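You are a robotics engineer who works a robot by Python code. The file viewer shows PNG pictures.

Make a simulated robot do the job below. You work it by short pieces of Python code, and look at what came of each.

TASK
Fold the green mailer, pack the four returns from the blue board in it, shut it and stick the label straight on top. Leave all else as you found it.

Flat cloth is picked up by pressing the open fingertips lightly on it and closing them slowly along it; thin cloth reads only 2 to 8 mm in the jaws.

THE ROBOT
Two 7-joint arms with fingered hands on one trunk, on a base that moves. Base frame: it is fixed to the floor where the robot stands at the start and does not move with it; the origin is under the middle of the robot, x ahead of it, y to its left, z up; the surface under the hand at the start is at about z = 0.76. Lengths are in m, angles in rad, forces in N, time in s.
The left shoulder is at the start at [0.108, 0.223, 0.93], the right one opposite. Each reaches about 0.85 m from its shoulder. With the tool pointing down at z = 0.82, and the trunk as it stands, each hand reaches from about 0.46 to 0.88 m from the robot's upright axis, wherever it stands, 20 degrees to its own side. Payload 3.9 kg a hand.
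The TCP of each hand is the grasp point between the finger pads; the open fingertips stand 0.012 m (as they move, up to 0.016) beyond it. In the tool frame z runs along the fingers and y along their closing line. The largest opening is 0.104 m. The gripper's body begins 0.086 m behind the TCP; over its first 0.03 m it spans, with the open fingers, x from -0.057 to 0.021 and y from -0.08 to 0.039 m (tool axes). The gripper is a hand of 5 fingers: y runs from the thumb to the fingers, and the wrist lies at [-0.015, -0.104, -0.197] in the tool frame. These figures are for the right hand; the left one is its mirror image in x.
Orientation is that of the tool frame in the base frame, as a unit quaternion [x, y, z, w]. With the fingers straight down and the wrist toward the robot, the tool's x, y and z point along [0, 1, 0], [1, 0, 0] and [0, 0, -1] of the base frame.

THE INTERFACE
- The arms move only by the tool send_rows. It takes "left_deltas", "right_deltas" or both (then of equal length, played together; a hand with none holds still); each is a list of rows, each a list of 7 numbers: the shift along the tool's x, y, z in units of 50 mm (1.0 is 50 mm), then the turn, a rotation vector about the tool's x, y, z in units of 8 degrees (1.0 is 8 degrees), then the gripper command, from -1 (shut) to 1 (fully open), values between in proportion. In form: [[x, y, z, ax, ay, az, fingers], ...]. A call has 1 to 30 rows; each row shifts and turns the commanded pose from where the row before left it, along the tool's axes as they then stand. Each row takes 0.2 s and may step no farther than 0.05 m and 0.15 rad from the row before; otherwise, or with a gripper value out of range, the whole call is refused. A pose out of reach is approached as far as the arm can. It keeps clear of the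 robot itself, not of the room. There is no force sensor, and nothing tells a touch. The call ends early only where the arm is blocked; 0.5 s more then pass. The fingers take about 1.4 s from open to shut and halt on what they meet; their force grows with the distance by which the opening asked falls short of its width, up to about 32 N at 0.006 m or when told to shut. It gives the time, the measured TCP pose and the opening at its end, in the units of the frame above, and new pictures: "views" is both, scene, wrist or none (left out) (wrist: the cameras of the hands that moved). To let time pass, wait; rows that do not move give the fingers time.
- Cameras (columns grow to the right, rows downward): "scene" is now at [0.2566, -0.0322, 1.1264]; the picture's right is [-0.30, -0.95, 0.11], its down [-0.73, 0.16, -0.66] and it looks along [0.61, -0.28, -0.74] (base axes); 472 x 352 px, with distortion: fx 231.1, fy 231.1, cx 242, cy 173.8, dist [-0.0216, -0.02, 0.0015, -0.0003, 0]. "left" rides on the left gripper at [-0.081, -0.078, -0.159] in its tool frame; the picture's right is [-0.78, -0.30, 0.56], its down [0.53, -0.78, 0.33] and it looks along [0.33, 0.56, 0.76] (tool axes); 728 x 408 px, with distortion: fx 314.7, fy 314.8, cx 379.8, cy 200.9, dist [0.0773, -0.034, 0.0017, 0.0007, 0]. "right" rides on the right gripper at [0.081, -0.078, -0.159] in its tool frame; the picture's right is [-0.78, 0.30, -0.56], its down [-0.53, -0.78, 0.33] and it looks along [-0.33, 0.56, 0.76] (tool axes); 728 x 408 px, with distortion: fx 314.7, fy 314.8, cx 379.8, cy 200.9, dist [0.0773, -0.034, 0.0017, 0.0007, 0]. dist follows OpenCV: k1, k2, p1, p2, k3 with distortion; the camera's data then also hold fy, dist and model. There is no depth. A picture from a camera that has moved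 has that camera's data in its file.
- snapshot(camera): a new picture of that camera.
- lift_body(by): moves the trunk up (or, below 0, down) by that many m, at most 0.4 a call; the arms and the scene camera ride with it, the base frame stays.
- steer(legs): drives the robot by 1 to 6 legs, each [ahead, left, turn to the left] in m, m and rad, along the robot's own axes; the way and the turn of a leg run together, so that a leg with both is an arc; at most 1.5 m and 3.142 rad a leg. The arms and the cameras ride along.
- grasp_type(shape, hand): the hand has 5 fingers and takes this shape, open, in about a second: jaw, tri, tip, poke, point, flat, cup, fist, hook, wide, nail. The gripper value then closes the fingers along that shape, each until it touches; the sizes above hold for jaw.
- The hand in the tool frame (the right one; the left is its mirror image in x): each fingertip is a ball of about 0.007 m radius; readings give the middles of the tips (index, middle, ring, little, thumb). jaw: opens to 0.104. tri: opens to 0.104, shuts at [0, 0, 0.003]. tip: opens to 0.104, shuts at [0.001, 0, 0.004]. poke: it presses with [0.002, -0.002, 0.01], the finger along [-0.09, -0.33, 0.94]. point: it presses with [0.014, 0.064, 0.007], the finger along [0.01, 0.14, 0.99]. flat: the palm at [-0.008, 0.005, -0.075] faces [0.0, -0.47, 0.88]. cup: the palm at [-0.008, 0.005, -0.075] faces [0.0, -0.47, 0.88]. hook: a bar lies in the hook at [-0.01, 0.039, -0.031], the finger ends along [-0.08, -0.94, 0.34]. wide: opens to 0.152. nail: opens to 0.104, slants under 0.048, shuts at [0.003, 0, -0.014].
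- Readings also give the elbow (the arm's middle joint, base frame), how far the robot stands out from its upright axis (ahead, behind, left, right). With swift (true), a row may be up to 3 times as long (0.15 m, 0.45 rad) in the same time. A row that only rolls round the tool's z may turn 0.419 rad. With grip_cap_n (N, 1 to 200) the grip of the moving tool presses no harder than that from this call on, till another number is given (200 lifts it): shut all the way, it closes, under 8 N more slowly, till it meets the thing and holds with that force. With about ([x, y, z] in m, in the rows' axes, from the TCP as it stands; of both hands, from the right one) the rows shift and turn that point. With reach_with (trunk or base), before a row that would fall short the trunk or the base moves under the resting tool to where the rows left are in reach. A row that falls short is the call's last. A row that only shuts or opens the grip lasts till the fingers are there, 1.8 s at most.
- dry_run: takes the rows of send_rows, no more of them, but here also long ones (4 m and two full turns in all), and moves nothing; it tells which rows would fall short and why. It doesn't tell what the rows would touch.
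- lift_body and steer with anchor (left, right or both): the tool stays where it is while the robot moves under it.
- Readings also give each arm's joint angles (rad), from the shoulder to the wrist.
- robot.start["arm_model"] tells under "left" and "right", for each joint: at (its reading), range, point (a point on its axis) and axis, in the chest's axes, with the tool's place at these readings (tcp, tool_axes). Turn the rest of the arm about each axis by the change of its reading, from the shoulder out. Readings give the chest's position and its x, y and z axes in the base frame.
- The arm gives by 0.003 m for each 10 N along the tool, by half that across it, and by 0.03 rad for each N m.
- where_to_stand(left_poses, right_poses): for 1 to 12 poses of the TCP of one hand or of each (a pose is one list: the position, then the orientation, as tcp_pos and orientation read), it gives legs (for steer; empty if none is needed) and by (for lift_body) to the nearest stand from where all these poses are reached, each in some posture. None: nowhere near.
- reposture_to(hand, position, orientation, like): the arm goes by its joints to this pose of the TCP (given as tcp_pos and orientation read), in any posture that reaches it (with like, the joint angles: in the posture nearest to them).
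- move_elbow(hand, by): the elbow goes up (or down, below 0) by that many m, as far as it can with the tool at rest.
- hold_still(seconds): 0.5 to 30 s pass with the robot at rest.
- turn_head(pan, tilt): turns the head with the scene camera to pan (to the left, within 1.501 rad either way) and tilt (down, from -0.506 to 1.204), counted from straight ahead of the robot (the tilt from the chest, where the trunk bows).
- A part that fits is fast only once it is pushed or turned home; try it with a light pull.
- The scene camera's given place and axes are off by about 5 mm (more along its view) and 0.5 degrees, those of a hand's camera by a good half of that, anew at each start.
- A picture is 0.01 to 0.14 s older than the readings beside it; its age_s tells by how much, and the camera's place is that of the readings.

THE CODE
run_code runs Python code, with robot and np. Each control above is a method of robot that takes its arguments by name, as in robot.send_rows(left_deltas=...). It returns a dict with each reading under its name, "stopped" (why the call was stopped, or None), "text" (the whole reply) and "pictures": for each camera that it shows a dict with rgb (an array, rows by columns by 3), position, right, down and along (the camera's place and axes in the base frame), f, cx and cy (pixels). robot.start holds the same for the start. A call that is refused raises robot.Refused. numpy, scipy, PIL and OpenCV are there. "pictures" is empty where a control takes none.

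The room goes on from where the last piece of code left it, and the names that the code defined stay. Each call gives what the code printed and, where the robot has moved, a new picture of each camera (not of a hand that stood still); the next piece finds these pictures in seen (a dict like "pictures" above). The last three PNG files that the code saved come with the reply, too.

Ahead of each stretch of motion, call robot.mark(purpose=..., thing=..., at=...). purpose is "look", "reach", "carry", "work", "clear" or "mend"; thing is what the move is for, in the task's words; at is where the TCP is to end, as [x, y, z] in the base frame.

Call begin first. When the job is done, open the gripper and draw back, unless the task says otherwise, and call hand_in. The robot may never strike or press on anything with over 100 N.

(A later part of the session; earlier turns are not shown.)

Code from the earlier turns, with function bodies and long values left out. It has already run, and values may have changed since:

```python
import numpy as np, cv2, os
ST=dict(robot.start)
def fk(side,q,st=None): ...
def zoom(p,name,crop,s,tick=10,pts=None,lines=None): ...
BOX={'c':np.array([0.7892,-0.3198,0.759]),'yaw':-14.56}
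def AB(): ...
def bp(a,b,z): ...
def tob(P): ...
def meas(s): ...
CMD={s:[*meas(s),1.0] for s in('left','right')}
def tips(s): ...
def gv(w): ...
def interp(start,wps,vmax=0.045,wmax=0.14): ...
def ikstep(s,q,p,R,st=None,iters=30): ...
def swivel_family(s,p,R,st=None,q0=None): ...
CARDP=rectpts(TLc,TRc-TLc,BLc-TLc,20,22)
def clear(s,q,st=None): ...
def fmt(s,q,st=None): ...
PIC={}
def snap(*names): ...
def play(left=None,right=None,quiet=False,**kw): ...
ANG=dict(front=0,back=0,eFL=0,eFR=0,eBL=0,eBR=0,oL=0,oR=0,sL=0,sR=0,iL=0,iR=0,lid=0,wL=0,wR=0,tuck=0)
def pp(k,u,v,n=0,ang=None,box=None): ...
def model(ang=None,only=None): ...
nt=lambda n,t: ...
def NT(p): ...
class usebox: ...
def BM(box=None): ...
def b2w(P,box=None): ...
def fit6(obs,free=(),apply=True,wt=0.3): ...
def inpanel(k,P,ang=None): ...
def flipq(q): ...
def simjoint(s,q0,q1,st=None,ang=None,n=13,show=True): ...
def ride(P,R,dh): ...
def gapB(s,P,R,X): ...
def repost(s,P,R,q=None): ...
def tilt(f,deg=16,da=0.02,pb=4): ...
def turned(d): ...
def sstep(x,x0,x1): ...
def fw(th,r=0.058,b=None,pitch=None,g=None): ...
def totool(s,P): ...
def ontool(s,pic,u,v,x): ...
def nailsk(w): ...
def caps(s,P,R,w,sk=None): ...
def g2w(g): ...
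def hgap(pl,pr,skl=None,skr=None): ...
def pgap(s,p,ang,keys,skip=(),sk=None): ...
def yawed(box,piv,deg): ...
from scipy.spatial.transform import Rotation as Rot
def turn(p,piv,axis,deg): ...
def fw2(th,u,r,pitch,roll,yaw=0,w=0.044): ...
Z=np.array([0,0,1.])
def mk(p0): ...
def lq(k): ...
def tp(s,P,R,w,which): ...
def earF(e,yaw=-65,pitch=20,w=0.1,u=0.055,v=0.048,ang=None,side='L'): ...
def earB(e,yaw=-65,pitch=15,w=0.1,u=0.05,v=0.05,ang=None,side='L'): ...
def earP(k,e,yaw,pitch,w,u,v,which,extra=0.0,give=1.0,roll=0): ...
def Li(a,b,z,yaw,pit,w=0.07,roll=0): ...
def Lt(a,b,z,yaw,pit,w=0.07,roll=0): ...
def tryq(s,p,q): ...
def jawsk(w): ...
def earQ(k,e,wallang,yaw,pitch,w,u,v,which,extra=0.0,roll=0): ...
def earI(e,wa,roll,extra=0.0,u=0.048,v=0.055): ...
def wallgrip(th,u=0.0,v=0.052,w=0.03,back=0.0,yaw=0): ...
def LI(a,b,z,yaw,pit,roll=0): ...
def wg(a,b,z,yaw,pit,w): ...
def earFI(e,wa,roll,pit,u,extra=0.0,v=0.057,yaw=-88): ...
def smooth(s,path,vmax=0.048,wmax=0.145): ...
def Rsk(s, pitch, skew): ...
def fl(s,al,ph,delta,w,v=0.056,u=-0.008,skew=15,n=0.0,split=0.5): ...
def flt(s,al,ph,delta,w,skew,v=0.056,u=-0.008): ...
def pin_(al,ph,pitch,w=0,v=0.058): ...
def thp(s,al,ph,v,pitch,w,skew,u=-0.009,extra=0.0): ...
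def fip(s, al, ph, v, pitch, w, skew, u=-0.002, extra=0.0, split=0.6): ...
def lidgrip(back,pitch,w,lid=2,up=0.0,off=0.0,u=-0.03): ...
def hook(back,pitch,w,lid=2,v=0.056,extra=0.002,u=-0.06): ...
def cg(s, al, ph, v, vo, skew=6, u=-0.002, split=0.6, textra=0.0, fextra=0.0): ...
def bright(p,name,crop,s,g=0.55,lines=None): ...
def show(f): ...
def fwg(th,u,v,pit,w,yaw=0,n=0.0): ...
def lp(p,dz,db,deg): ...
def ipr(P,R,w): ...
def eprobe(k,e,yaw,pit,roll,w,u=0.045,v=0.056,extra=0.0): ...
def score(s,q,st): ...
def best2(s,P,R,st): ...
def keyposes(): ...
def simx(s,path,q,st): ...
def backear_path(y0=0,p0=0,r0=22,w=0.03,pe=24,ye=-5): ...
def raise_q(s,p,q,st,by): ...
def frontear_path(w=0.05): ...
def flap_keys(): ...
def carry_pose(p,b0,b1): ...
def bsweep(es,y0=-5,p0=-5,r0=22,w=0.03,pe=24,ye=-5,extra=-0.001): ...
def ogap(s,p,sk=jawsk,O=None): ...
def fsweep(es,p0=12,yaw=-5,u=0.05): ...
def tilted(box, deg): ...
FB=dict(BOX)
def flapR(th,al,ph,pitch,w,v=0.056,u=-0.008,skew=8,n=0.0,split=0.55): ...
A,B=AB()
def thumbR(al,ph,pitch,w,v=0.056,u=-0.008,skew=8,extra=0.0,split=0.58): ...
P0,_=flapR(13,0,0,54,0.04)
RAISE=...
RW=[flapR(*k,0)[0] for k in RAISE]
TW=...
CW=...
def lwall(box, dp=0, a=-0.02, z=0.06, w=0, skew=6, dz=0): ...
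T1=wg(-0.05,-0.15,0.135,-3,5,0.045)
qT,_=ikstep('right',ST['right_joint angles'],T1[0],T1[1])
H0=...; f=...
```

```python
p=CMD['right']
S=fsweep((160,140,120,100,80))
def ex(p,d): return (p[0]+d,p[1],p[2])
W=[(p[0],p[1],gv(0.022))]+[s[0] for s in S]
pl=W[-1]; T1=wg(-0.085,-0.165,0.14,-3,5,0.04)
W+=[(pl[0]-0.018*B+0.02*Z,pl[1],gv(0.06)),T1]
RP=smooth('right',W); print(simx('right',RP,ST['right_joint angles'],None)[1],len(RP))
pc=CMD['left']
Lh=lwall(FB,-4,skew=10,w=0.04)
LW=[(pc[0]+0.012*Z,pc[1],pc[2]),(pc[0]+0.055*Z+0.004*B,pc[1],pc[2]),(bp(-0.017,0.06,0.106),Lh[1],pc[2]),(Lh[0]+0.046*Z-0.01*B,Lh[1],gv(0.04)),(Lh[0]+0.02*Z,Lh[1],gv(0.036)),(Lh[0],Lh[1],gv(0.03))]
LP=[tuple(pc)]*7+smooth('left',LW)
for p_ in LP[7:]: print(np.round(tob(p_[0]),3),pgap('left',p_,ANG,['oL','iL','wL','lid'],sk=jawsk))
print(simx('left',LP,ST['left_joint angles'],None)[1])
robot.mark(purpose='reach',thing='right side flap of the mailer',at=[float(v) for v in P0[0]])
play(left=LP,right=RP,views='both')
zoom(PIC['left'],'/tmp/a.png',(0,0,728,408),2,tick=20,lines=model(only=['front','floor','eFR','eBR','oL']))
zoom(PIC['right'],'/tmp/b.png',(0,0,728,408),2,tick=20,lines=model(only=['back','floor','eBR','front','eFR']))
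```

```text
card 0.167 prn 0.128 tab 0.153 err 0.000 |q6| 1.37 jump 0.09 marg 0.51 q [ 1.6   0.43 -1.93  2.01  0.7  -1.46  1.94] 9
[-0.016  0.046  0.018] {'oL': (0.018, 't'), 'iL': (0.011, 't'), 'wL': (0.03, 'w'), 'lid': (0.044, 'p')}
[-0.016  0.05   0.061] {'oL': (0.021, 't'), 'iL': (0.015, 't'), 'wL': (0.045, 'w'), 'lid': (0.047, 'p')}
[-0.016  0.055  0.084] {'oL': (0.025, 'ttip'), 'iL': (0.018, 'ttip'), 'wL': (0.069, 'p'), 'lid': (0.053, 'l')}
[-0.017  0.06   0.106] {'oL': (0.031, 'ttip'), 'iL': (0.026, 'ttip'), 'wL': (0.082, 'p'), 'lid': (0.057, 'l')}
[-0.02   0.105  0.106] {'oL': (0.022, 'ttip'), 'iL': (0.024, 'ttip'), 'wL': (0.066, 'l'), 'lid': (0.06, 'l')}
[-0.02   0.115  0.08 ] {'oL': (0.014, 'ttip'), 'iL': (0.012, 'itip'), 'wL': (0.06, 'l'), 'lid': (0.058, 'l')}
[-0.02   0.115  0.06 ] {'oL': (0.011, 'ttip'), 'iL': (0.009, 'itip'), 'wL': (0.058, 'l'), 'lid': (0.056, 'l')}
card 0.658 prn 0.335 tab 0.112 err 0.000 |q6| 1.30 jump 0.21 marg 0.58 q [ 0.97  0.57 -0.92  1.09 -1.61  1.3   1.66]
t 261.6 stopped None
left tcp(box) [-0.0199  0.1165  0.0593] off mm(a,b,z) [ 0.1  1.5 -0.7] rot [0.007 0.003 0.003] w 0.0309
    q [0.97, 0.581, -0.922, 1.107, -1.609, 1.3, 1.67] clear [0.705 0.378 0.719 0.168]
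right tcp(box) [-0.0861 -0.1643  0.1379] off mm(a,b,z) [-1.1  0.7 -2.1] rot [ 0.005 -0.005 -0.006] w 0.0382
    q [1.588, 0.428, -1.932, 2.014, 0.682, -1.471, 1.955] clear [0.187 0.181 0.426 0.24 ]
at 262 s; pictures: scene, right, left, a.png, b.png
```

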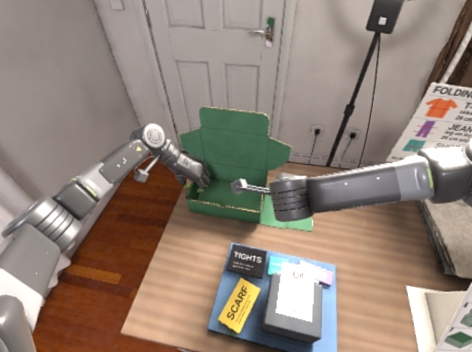

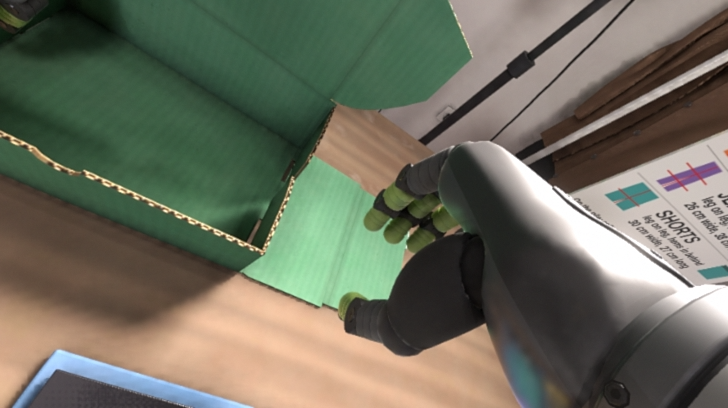

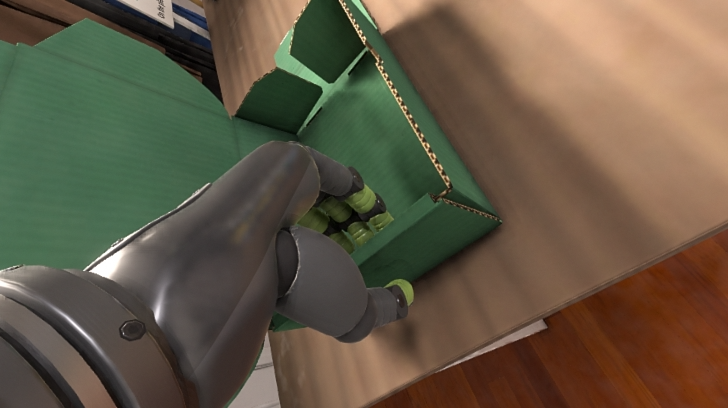

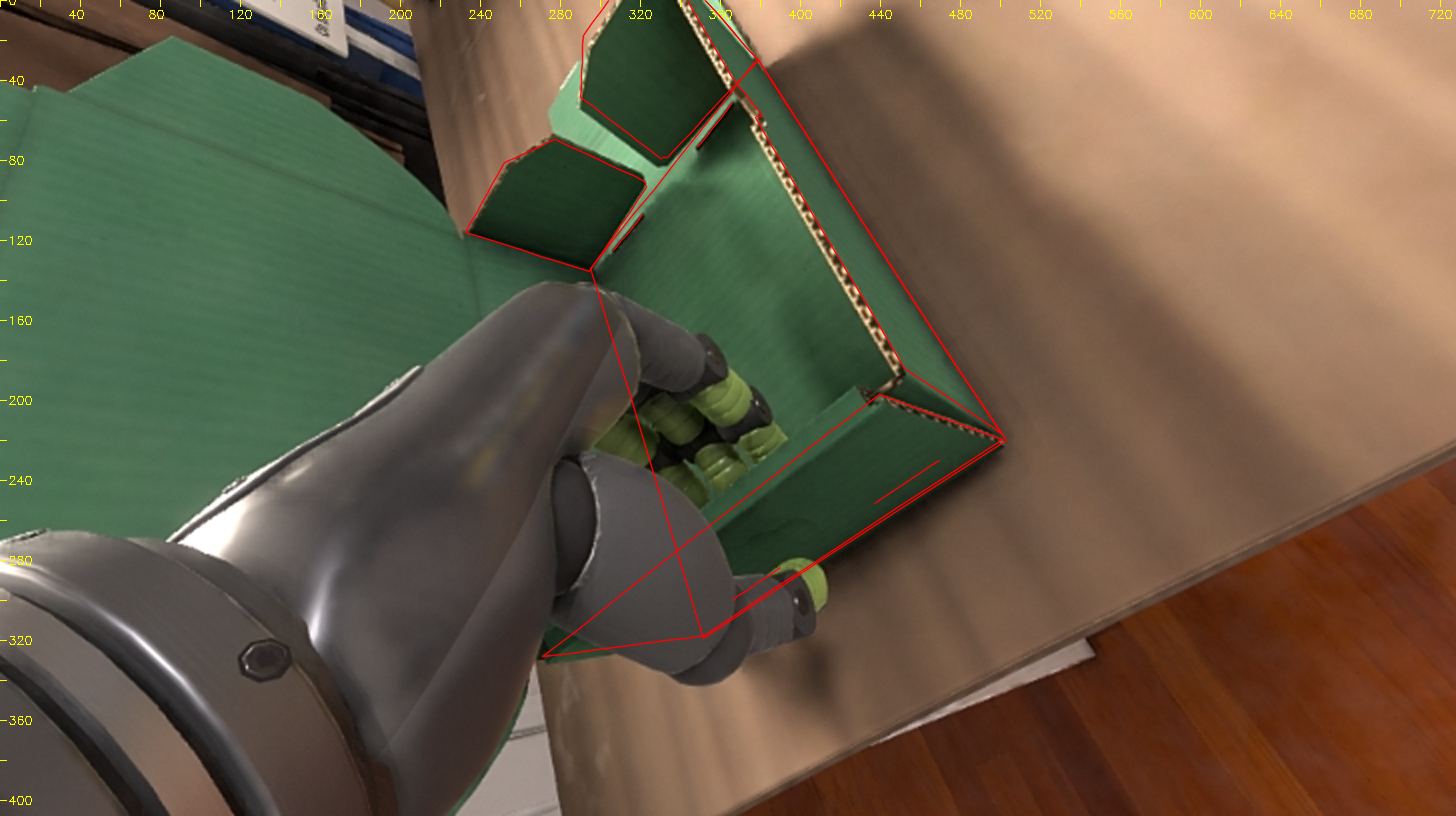

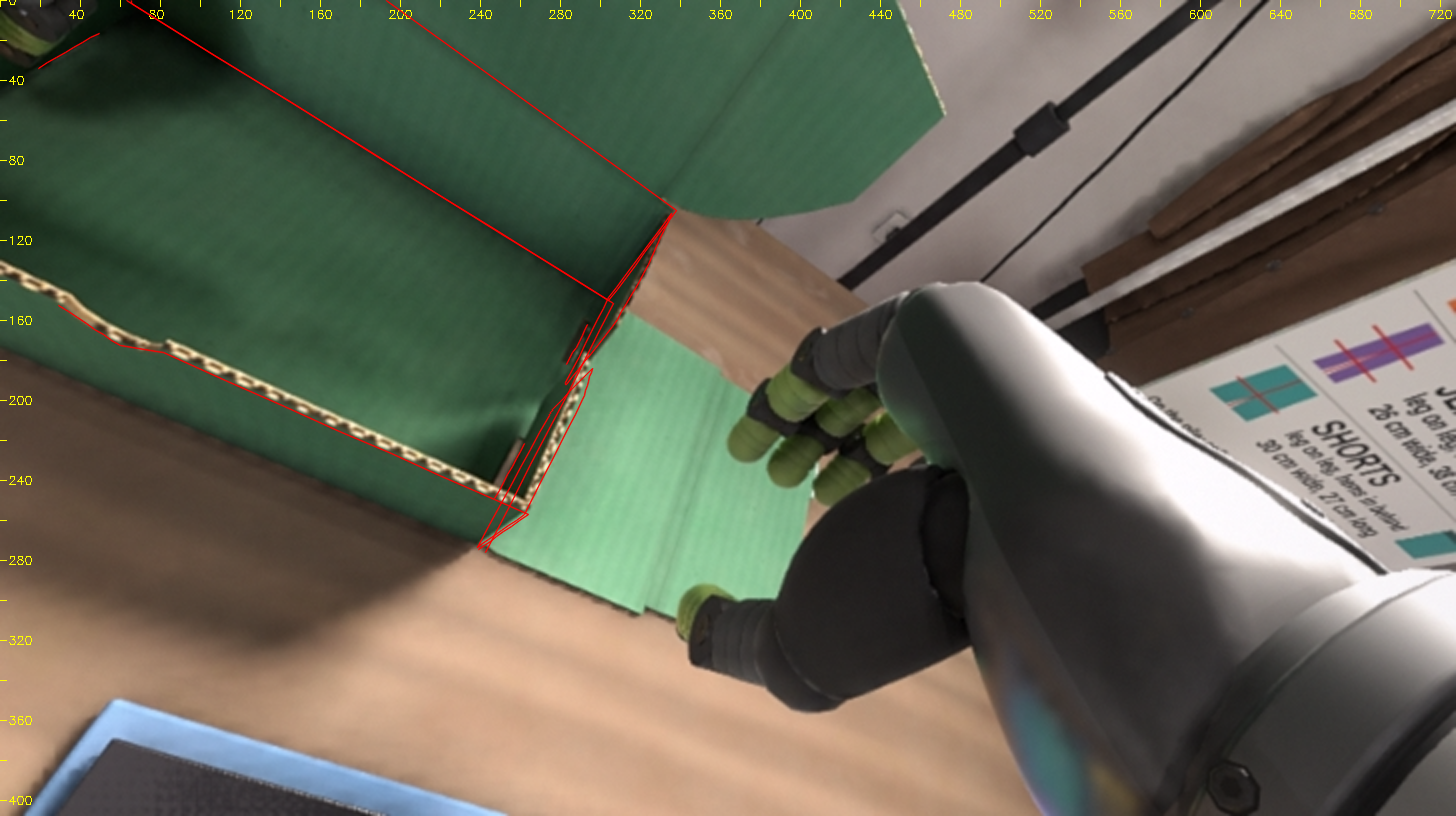

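```python
H0=(P0[0]-0.030*B+0.004*Z,P0[1],gv(0.04))
f=swivel_family('right',H0[0],H0[1],None,[0.5,0.1,0.3,1.05,1.4,-1.6,-1.85])
qH=min(f,key=lambda q:abs(q[5]+1.83)); print(fmt('right',qH))
qT=np.array(ST['right_joint angles']); ok=True
for t in np.linspace(0,1,11):
    q=qT*(1-t)+qH*t; P,R,_,_=fk('right',q); c=clear('right',q); g=pgap('right',(P,R,gv(0.04)),ANG,['front','wR','lid'],sk=jawsk)
    print('   ',np.round(tob(P),3),np.round(c,3),g)
    ok&=c[0]>0.1 and g['wR'][0]>0.03
print(ok)
if ok:
    r=repost('right',H0[0],H0[1],qH)
    snap('left','right','scene')
    zoom(PIC['right'],'/tmp/b.png',(0,0,728,408),2,tick=20,lines=model(only=['floor','eBR','eFR','oR','iR']))
```

```text
[ 0.62  0.11  0.53  0.89  1.36 -1.82 -1.76] elbow [ 0.432 -0.247  0.935] card/printer/sign/table [0.121 0.146 0.252 0.124]
    [-0.087 -0.164  0.138] [0.187 0.181 0.426 0.24 ] {'front': (0.068, 'ttip'), 'wR': (0.132, 'i'), 'lid': (0.142, 'i')}
    [-0.073 -0.131  0.167] [0.171 0.221 0.424 0.272] {'front': (0.08, 'ttip'), 'wR': (0.117, 'r'), 'lid': (0.12, 'i')}
    [-0.06  -0.113  0.196] [0.156 0.263 0.427 0.304] {'front': (0.108, 'ttip'), 'wR': (0.1, 'r'), 'lid': (0.101, 'r')}
    [-0.046 -0.11   0.22 ] [0.143 0.299 0.433 0.331] {'front': (0.135, 'ttip'), 'wR': (0.085, 'l'), 'lid': (0.083, 'l')}
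    [-0.031 -0.12   0.236] [0.133 0.277 0.43  0.324] {'front': (0.156, 'ttip'), 'wR': (0.071, 'l'), 'lid': (0.07, 'l')}
    [-0.016 -0.139  0.24 ] [0.126 0.251 0.401 0.298] {'front': (0.166, 'itip'), 'wR': (0.058, 'l'), 'lid': (0.059, 'l')}
    [-0.003 -0.166  0.23 ] [0.124 0.226 0.339 0.272] {'front': (0.166, 'itip'), 'wR': (0.044, 'l'), 'lid': (0.057, 'l')}
    [ 0.006 -0.195  0.207] [0.127 0.203 0.273 0.246] {'front': (0.161, 'itip'), 'wR': (0.033, 'l'), 'lid': (0.07, 'r')}
    [ 0.008 -0.224  0.174] [0.13  0.181 0.23  0.221] {'front': (0.154, 'itip'), 'wR': (0.04, 'l'), 'lid': (0.098, 'r')}
    [ 0.004 -0.252  0.134] [0.128 0.163 0.221 0.191] {'front': (0.15, 'itip'), 'wR': (0.069, 'l'), 'lid': (0.127, 'rtip')}
    [-0.008 -0.279  0.091] [0.121 0.146 0.252 0.124] {'front': (0.155, 'itip'), 'wR': (0.108, 'rtip'), 'lid': (0.163, 'rtip')}
True
t 266.8 stopped None
right tcp(box) [-0.0083 -0.2785  0.0919] off mm(a,b,z) [-0.3  0.2  0.7] rot [ 0.003  0.    -0.002] w 0.0385
    q [0.559, 0.206, 0.295, 0.927, 1.606, -1.7, -1.728] clear [0.095 0.167 0.253 0.125]
at 267 s; pictures: scene, right, b.png
```

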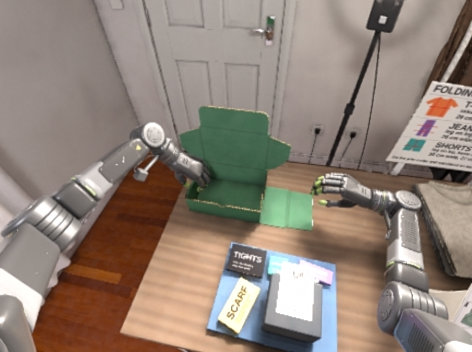

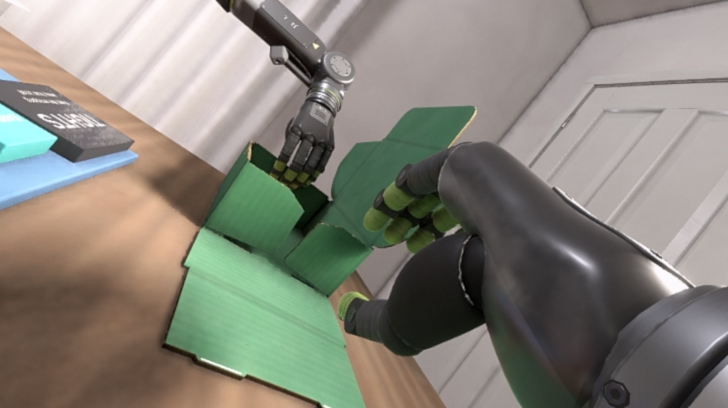

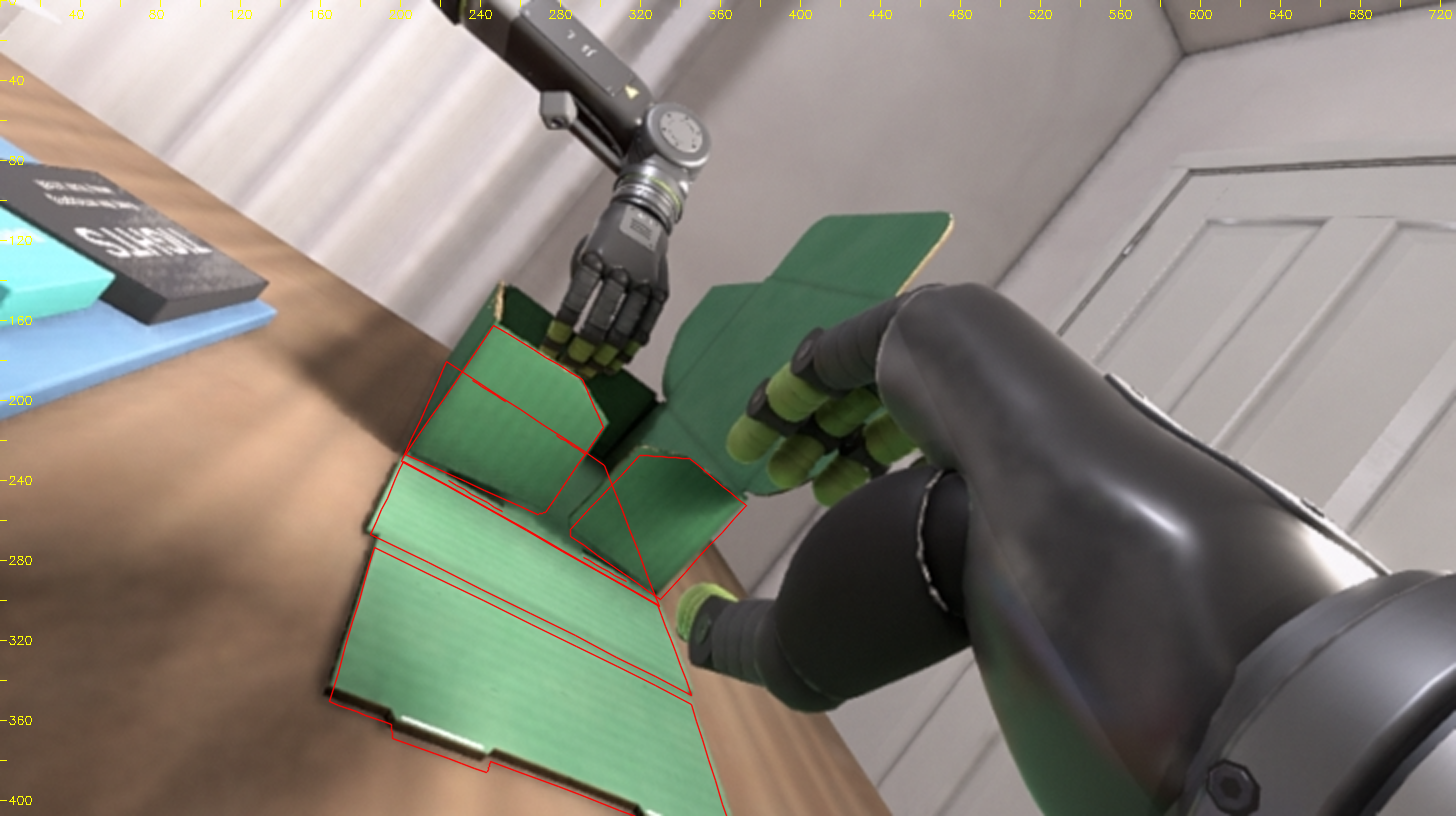

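```python
L0_=lwall(FB,-4,skew=10,w=0.012)
LP=[L0_,(L0_[0],L0_[1],-1.0),(L0_[0],L0_[1],-1.0)]
for th,dp,dz in ((0,-1,-0.003),(2.5,2,-0.004),(5,4,-0.004),(7.5,5,-0.004),(10,5,-0.004),(12,5,-0.004),(13,5,-0.004)):
    LP.append(lwall(tilted(FB,th),dp,skew=10,dz=dz))
print(simx('left',LP,ST['left_joint angles'],None)[1])
robot.mark(purpose='work',thing='green mailer (tip it to free the right flap)',at=[float(v) for v in LP[-1][0]])
play(left=LP,grip_cap_n=200,views='both'); snap('right')
with usebox(tilted(FB,13)): ln=model(only=['floor','eBR','eFR','oR','iR','front'])
zoom(PIC['right'],'/tmp/b.png',(0,0,728,408),2,tick=20,lines=ln)
zoom(PIC['left'],'/tmp/a.png',(0,0,728,408),2,tick=20,lines=ln)
```

```text
card 0.702 prn 0.379 tab 0.147 err 0.000 |q6| 1.30 jump 0.09 marg 0.58 q [ 0.93  0.53 -0.73  0.75 -1.29  1.43  1.3 ]
t 270.3 stopped None
left tcp(box) [-0.0196  0.1296  0.0576] off mm(a,b,z) [0.4 1.  2. ] rot [ 0.004 -0.006 -0.004] w 0.008
    q [0.934, 0.536, -0.74, 0.768, -1.288, 1.429, 1.311] clear [0.704 0.42  0.769 0.151]
at 270 s; pictures: scene, left, b.png, a.png
```

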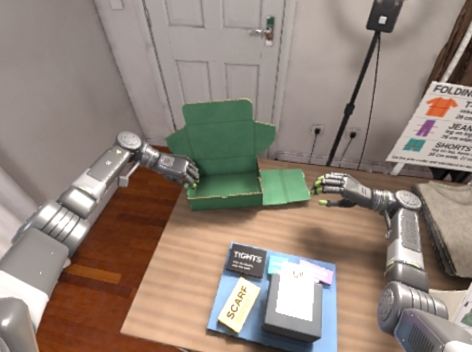

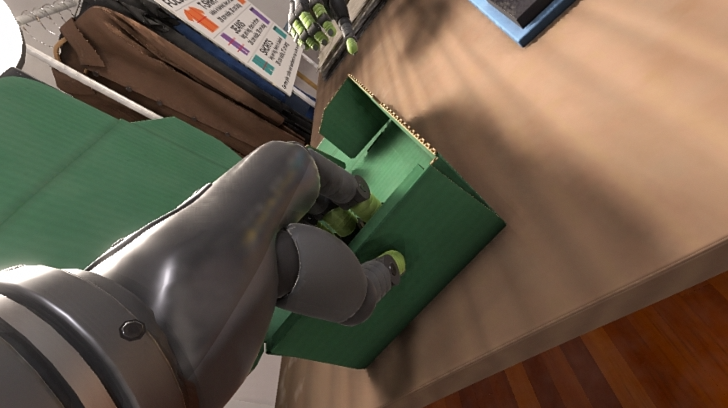

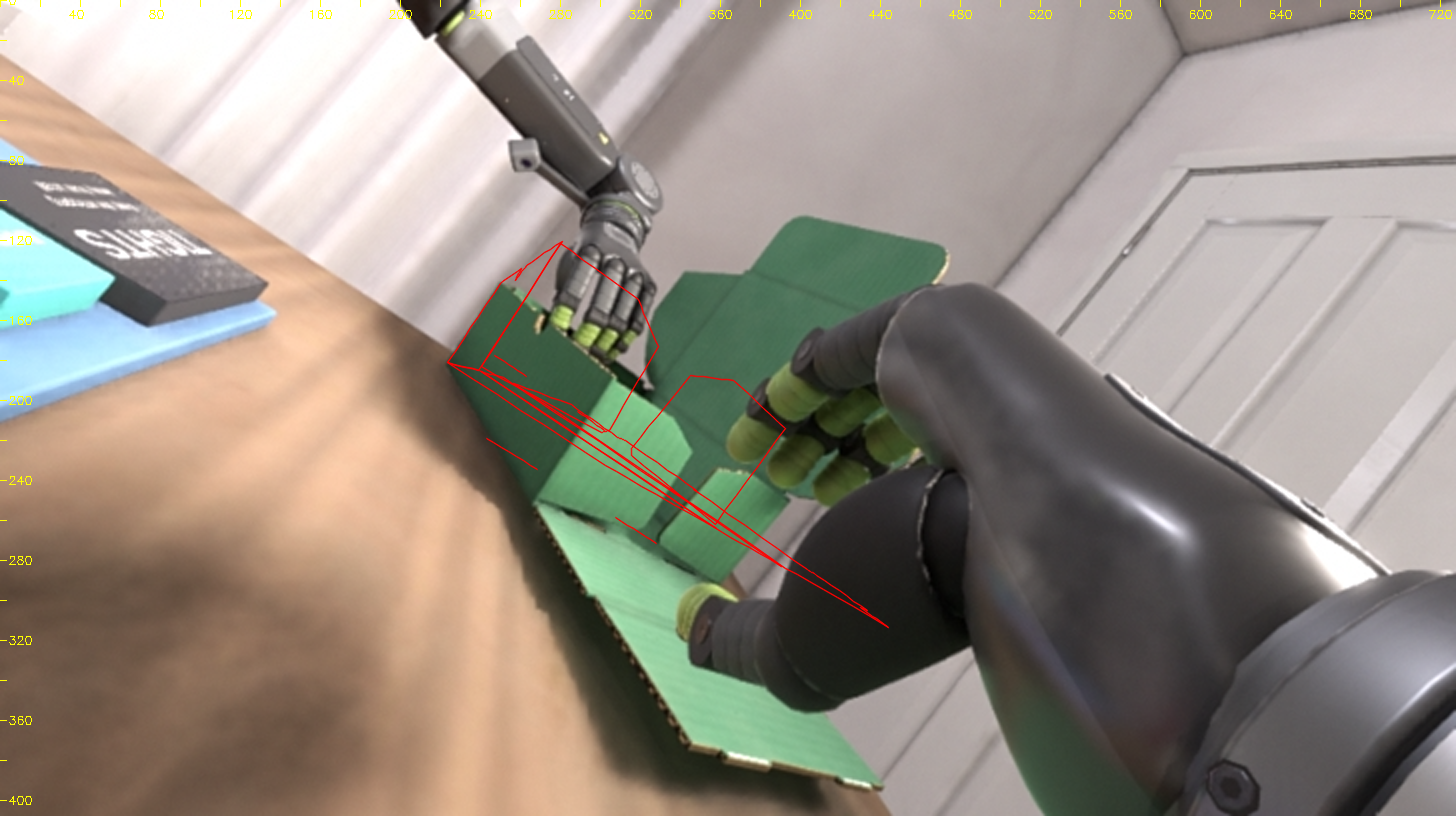

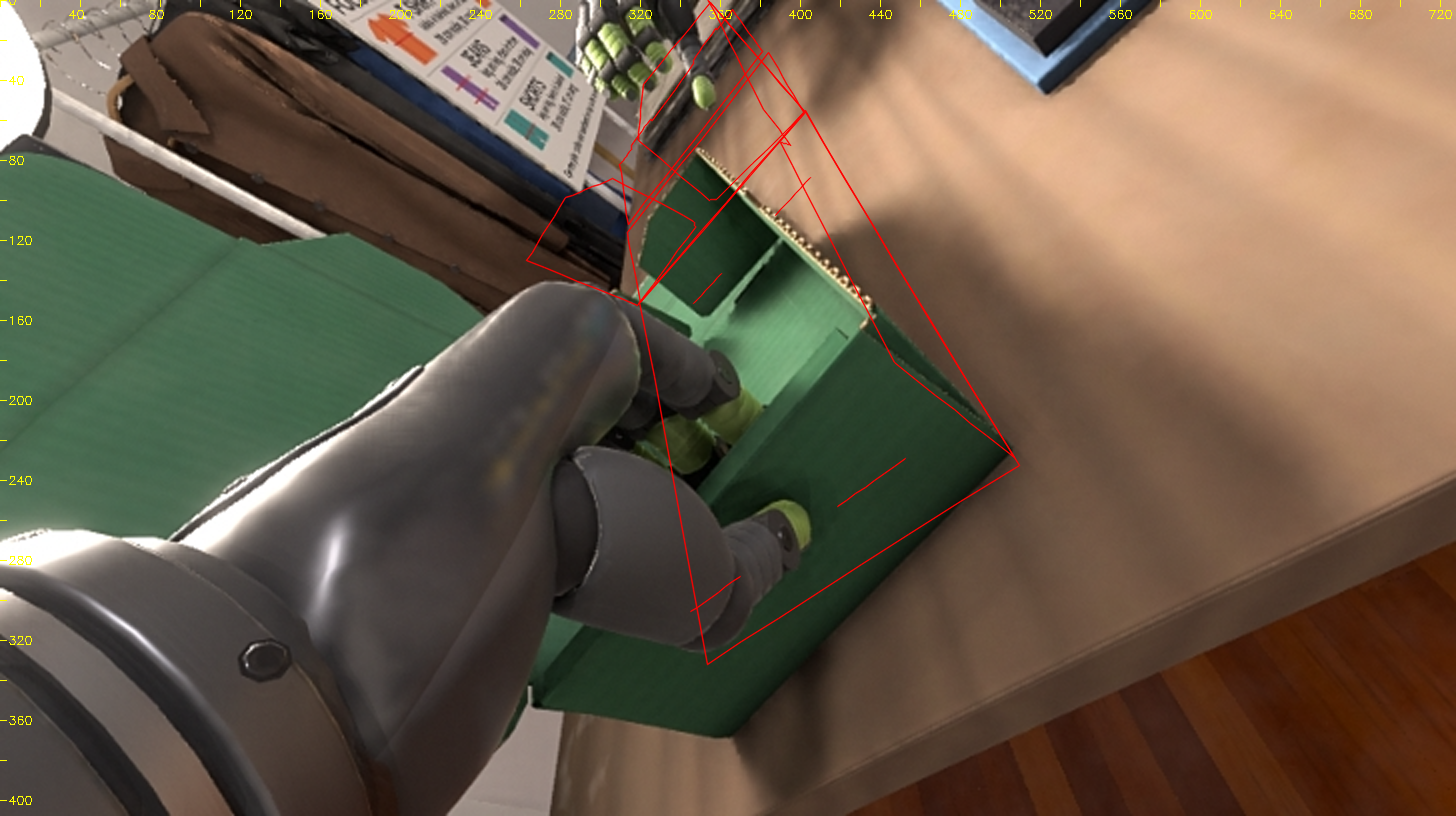

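```python
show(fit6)
Rr=PIC['right']; Lp=PIC['left']
zoom(Rr,'/tmp/b.png',(220,120,480,408),4,tick=10)
print(np.round(ST['left_fingertips'],4))
```

```text
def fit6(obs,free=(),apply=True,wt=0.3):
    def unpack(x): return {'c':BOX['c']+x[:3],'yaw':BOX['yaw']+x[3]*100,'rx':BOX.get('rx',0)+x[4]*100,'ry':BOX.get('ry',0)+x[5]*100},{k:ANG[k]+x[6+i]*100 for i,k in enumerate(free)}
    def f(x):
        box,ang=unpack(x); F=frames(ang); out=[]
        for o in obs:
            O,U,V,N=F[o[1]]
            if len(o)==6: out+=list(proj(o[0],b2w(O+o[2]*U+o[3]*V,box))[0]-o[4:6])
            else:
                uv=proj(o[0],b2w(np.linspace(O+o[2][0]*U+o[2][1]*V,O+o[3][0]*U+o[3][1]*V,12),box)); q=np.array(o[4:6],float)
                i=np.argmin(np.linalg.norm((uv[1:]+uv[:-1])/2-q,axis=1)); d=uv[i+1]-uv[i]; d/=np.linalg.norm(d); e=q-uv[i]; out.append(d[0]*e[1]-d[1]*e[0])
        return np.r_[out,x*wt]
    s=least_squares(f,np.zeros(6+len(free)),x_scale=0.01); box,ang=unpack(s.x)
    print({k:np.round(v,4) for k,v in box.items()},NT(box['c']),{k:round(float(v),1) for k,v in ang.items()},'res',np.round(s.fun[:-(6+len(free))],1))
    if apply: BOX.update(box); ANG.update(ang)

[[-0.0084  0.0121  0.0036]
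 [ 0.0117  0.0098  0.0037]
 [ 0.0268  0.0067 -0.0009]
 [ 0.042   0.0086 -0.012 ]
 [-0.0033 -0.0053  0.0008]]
at 270 s; pictures: b.png
```

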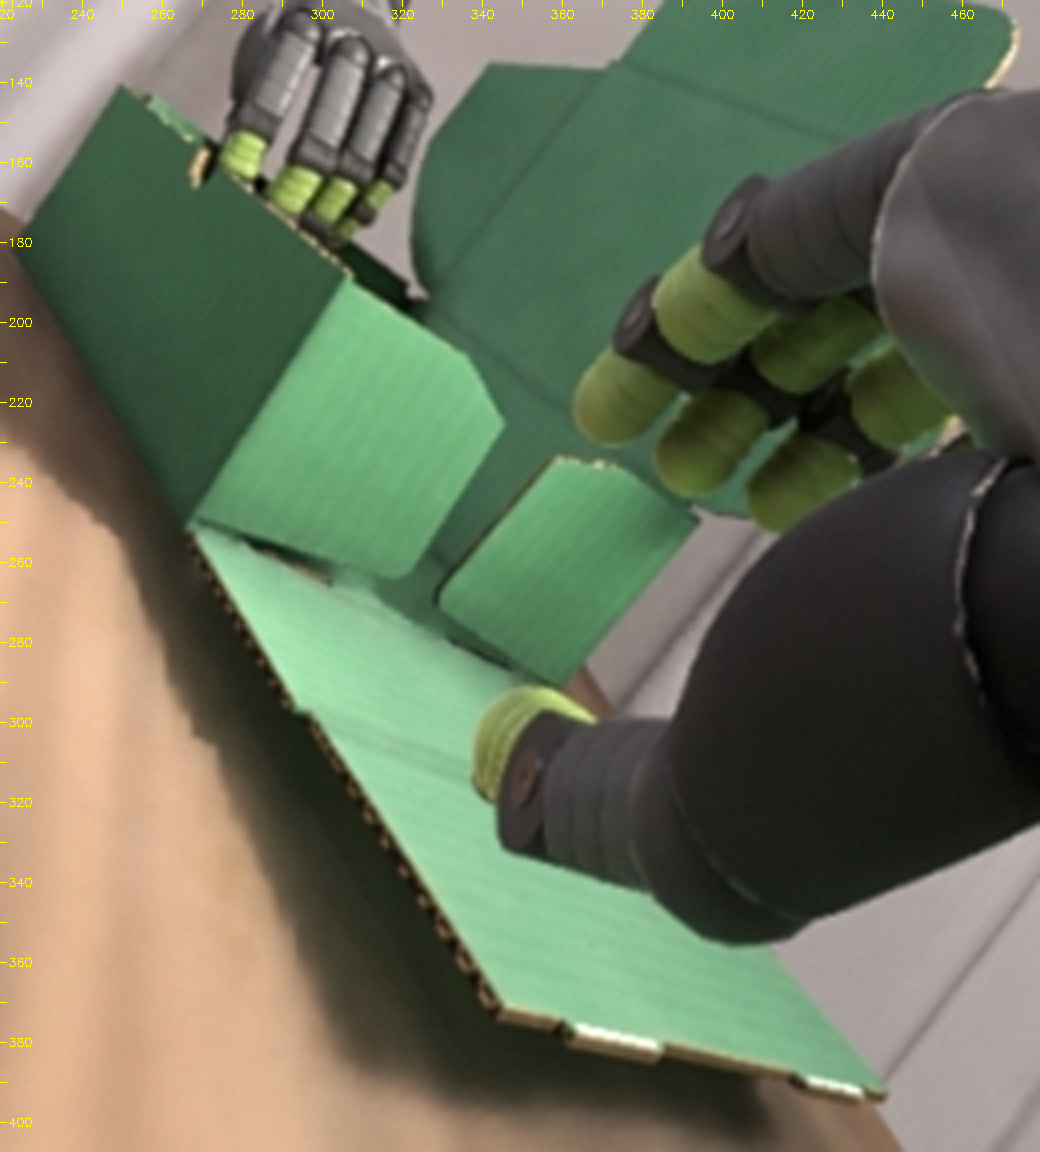

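```python
BOX.update(yaw=-8,rx=-4,ry=0)
obs=[(Rr,'iR',-0.0703,0.0766,344,373),(Rr,'iR',0.0703,0.0766,441,393),(Rr,'floor',-0.119,-0.0784,267,251),(Rr,'front',-0.116,0.0768,307,189),(Rr,'front',0.116,0.0768,250,141),(Rr,'floor',0.119,-0.0784,223,181),
     (Rr,'back',-0.116,0.0786,394,248),(Rr,'eFR',0.0584,0.071,345,226),(Rr,'eBR',0.0584,0.071,358,235),(Rr,'oR',-0.0774,0.0776,293,296),
     (Lp,'floor',0.119,-0.0784,506,225),(Lp,'floor',0.119,0.0784,366,368),(Lp,'oL',0.0774,0.0776,267,352),(Lp,'front',-0.116,0.0768,349,76),(Lp,'front',0.116,0.0768,437,156)]
fit6(obs,['front','back','eFR','eBR','oR'])
for u in (-0.07,0,0.07): print(u,np.round(pp('iR',u,0.0766)-np.array([0,0,0.761]),4))
print(np.round(b2w(np.array([[-0.078,0.12,0],[0.078,0.12,0],[-0.078,-0.12,0],[0.078,-0.12,0]]))[:,2]-0.761,4))
print(inpanel('iR',tips('right')))
print('left tcp in box',(meas('left')[0]-BOX['c'])@BM())
```

```text
{'c': array([0.8911, 0.0169, 0.767 ]), 'yaw': np.float64(-6.7833), 'rx': np.float64(-3.477), 'ry': np.float64(-0.1023)} [0.834 0.314] {'front': 86.0, 'back': 85.2, 'eFR': 90.7, 'eBR': 89.5, 'oR': -0.7} res [ 0.6 -0.1  0.5  1.5 -1.   0.7  0.1 -0.4 -0.4  1.3 -1.7  0.9  1.5  1.4 -1.5  1.8 -0.9  1.  -0.3 -0.8  1.9 -1.6 -5.2  3.8  2.   0.2 -2.9 -4.1  0.  -0.3]
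-0.07 [ 0.7886 -0.2519  0.0229]
0 [ 0.8581 -0.2601  0.023 ]
0.07 [ 0.9276 -0.2684  0.0232]
[-0.0015 -0.0012  0.0131  0.0134]
[[-0.1115  0.058   0.0897]
 [-0.096   0.0637  0.0906]
 [-0.0822  0.0722  0.095 ]
 [-0.0721  0.0866  0.1039]
 [-0.1153  0.0891  0.0447]]
left tcp in box [-0.0155  0.1168  0.0589]
at 270 s; pictures: none, as the robot has not moved
```

```python
def untilt(box):
    piv=box['c']+0.120*BM(box)[:,1]; b=dict(box,rx=0,ry=0); c=piv-0.120*BM(b)[:,1]; c[2]=0.761; b['c']=c; return b
FBn=untilt(BOX); print(FBn,NT(FBn['c']))
pL=CMD['left']
for dyaw,dn,dt in ((-13,-0.0,-0.0),(-13,-0.015,-0.01),(-9,-0.025,-0.01),(-5,-0.035,-0.01)):
    piv=meas('left')[0]; d=np.r_[np.array(nt(dn,dt))-np.array(nt(0,0)),0]
    FBc=yawed(FBn,piv,dyaw); FBc['c']=FBc['c']+d
    p1=turn(pL,piv,Z,dyaw); p1=(p1[0]+d,p1[1],-1)
    Bv=BM(FBc)[:,1]; p2=(p1[0]+0.011*Bv-0.005*Z,p1[1],-1)
    q,e=ikstep('left',ST['left_joint angles'],p2[0],p2[1])
    print(dyaw,dn,'box',NT(FBc['c']),round(FBc['yaw'],1),'L err %.4f'%e,np.round(q,2),'front corners n',[NT(b2w(np.array([-0.085,b,0]),FBc))[0] for b in (0.12,-0.12,-0.28)])
    FB_old=FB; FB=FBc
    with usebox(FBc):
        for sk in (8,15):
            P0c,_=flapR(13,0,0,54,0.04,skew=sk); Hc=(P0c[0]-0.03*Bv,P0c[1],P0c[2])
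            path=interp(tuple(CMD['right']),[Hc,P0c]+[flapR(*k,0,skew=sk)[0] for k in RAISE])
            print('     sk',sk,simx('right',path,ST['right_joint angles'],None)[1])
    FB=FB_old
```

```text
{'c': array([0.8911, 0.0166, 0.761 ]), 'yaw': np.float64(-6.783349296391865), 'rx': 0, 'ry': 0} [0.834 0.314]
-13 -0.0 box [0.807 0.308] -19.8 L err 0.0059 [ 1.16  0.33 -0.82  0.19 -1.34  1.68  0.9 ] front corners n [np.float64(0.723), np.float64(0.722), np.float64(0.721)]
     sk 8 card 0.102 prn 0.146 tab 0.120 err 0.000 |q6| 1.55 jump 0.17 marg 0.29 q [ 0.93 -0.07 -0.54  1.16  0.63 -1.65 -0.93]
     sk 15 card 0.104 prn 0.133 tab 0.118 err 0.000 |q6| 1.48 jump 0.12 marg 0.33 q [ 0.85 -0.07 -0.53  1.29  0.54 -1.63 -0.97]
-13 -0.015 box [0.792 0.298] -19.8 L err 0.0000 [ 1.05  0.42 -0.8   0.47 -1.31  1.64  1.05] front corners n [np.float64(0.708), np.float64(0.707), np.float64(0.706)]
     sk 8 card 0.095 prn 0.143 tab 0.120 err 0.000 |q6| 1.58 jump 0.13 marg 0.27 q [ 0.88 -0.04 -0.54  1.27  0.63 -1.69 -0.9 ]
     sk 15 card 0.097 prn 0.131 tab 0.118 err 0.000 |q6| 1.51 jump 0.12 marg 0.34 q [ 0.81 -0.04 -0.53  1.39  0.54 -1.67 -0.95]
-9 -0.025 box [0.79  0.299] -15.8 L err 0.0000 [ 0.94  0.52 -0.77  0.73 -1.28  1.55  1.19] front corners n [np.float64(0.698), np.float64(0.714), np.float64(0.724)]
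     sk 8 card 0.095 prn 0.151 tab 0.120 err 0.000 |q6| 1.61 jump 0.38 marg 0.22 q [ 0.91 -0.04 -0.55  1.22  0.67 -1.68 -0.97]
     sk 15 card 0.098 prn 0.138 tab 0.118 err 0.000 |q6| 1.54 jump 0.15 marg 0.30 q [ 0.83 -0.03 -0.54  1.35  0.59 -1.65 -1.02]
-5 -0.035 box [0.789 0.301] -11.8 L err 0.0000 [ 0.85  0.6  -0.74  0.9  -1.26  1.46  1.3 ] front corners n [np.float64(0.688), np.float64(0.721), np.float64(0.742)]
     sk 8 card 0.097 prn 0.192 tab 0.122 err 0.163 |q6| 1.46 jump 1.14 marg 0.03 q [ 1.42  0.03 -1.78  0.09  2.42 -1.46 -1.74]
     sk 15 card 0.098 prn 0.146 tab 0.118 err 0.000 |q6| 1.57 jump 0.52 marg 0.25 q [ 0.86 -0.03 -0.55  1.31  0.63 -1.64 -1.09]
at 270 s; pictures: none, as the robot has not moved
```

```python
piv=meas('left')[0]; d=np.r_[np.array(nt(-0.024,-0.006))-np.array(nt(0,0)),0]
LP=[]
for k in (0.25,0.5,0.75,1.0):
    p1=turn(pL,piv,Z,-11*k); LP.append((p1[0]+d*k+0.001*Z,p1[1],-1.0))
print(simx('left',LP,ST['left_joint angles'],None)[1])
robot.mark(purpose='mend',thing='green mailer (turn it back)',at=[float(v) for v in LP[-1][0]])
play(left=LP,views='both'); snap('right')
Bx=yawed(FBn,piv,-11); Bx['c']=Bx['c']+d; BOX.update(tilted(Bx,3.5))
ln=model(only=['floor','eBR','eFR','oR','iR','front'])
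zoom(PIC['right'],'/tmp/b.png',(120,100,480,408),4,tick=10,lines=ln)
zoom(PIC['left'],'/tmp/a.png',(0,0,728,408),2,tick=20,lines=ln)
```

```text
card 0.704 prn 0.407 tab 0.148 err 0.000 |q6| 1.47 jump 0.04 marg 0.43 q [ 0.96  0.5  -0.78  0.71 -1.29  1.58  1.18]
t 271.5 stopped None
left tcp(box) [-0.0386  0.1197  0.0522] off mm(a,b,z) [2.5 0.8 1.6] rot [ 0.005 -0.003  0.006] w 0.0084
    q [0.96, 0.517, -0.777, 0.731, -1.285, 1.571, 1.199] clear [0.703 0.407 0.764 0.151]
at 272 s; pictures: scene, left, b.png, a.png
```

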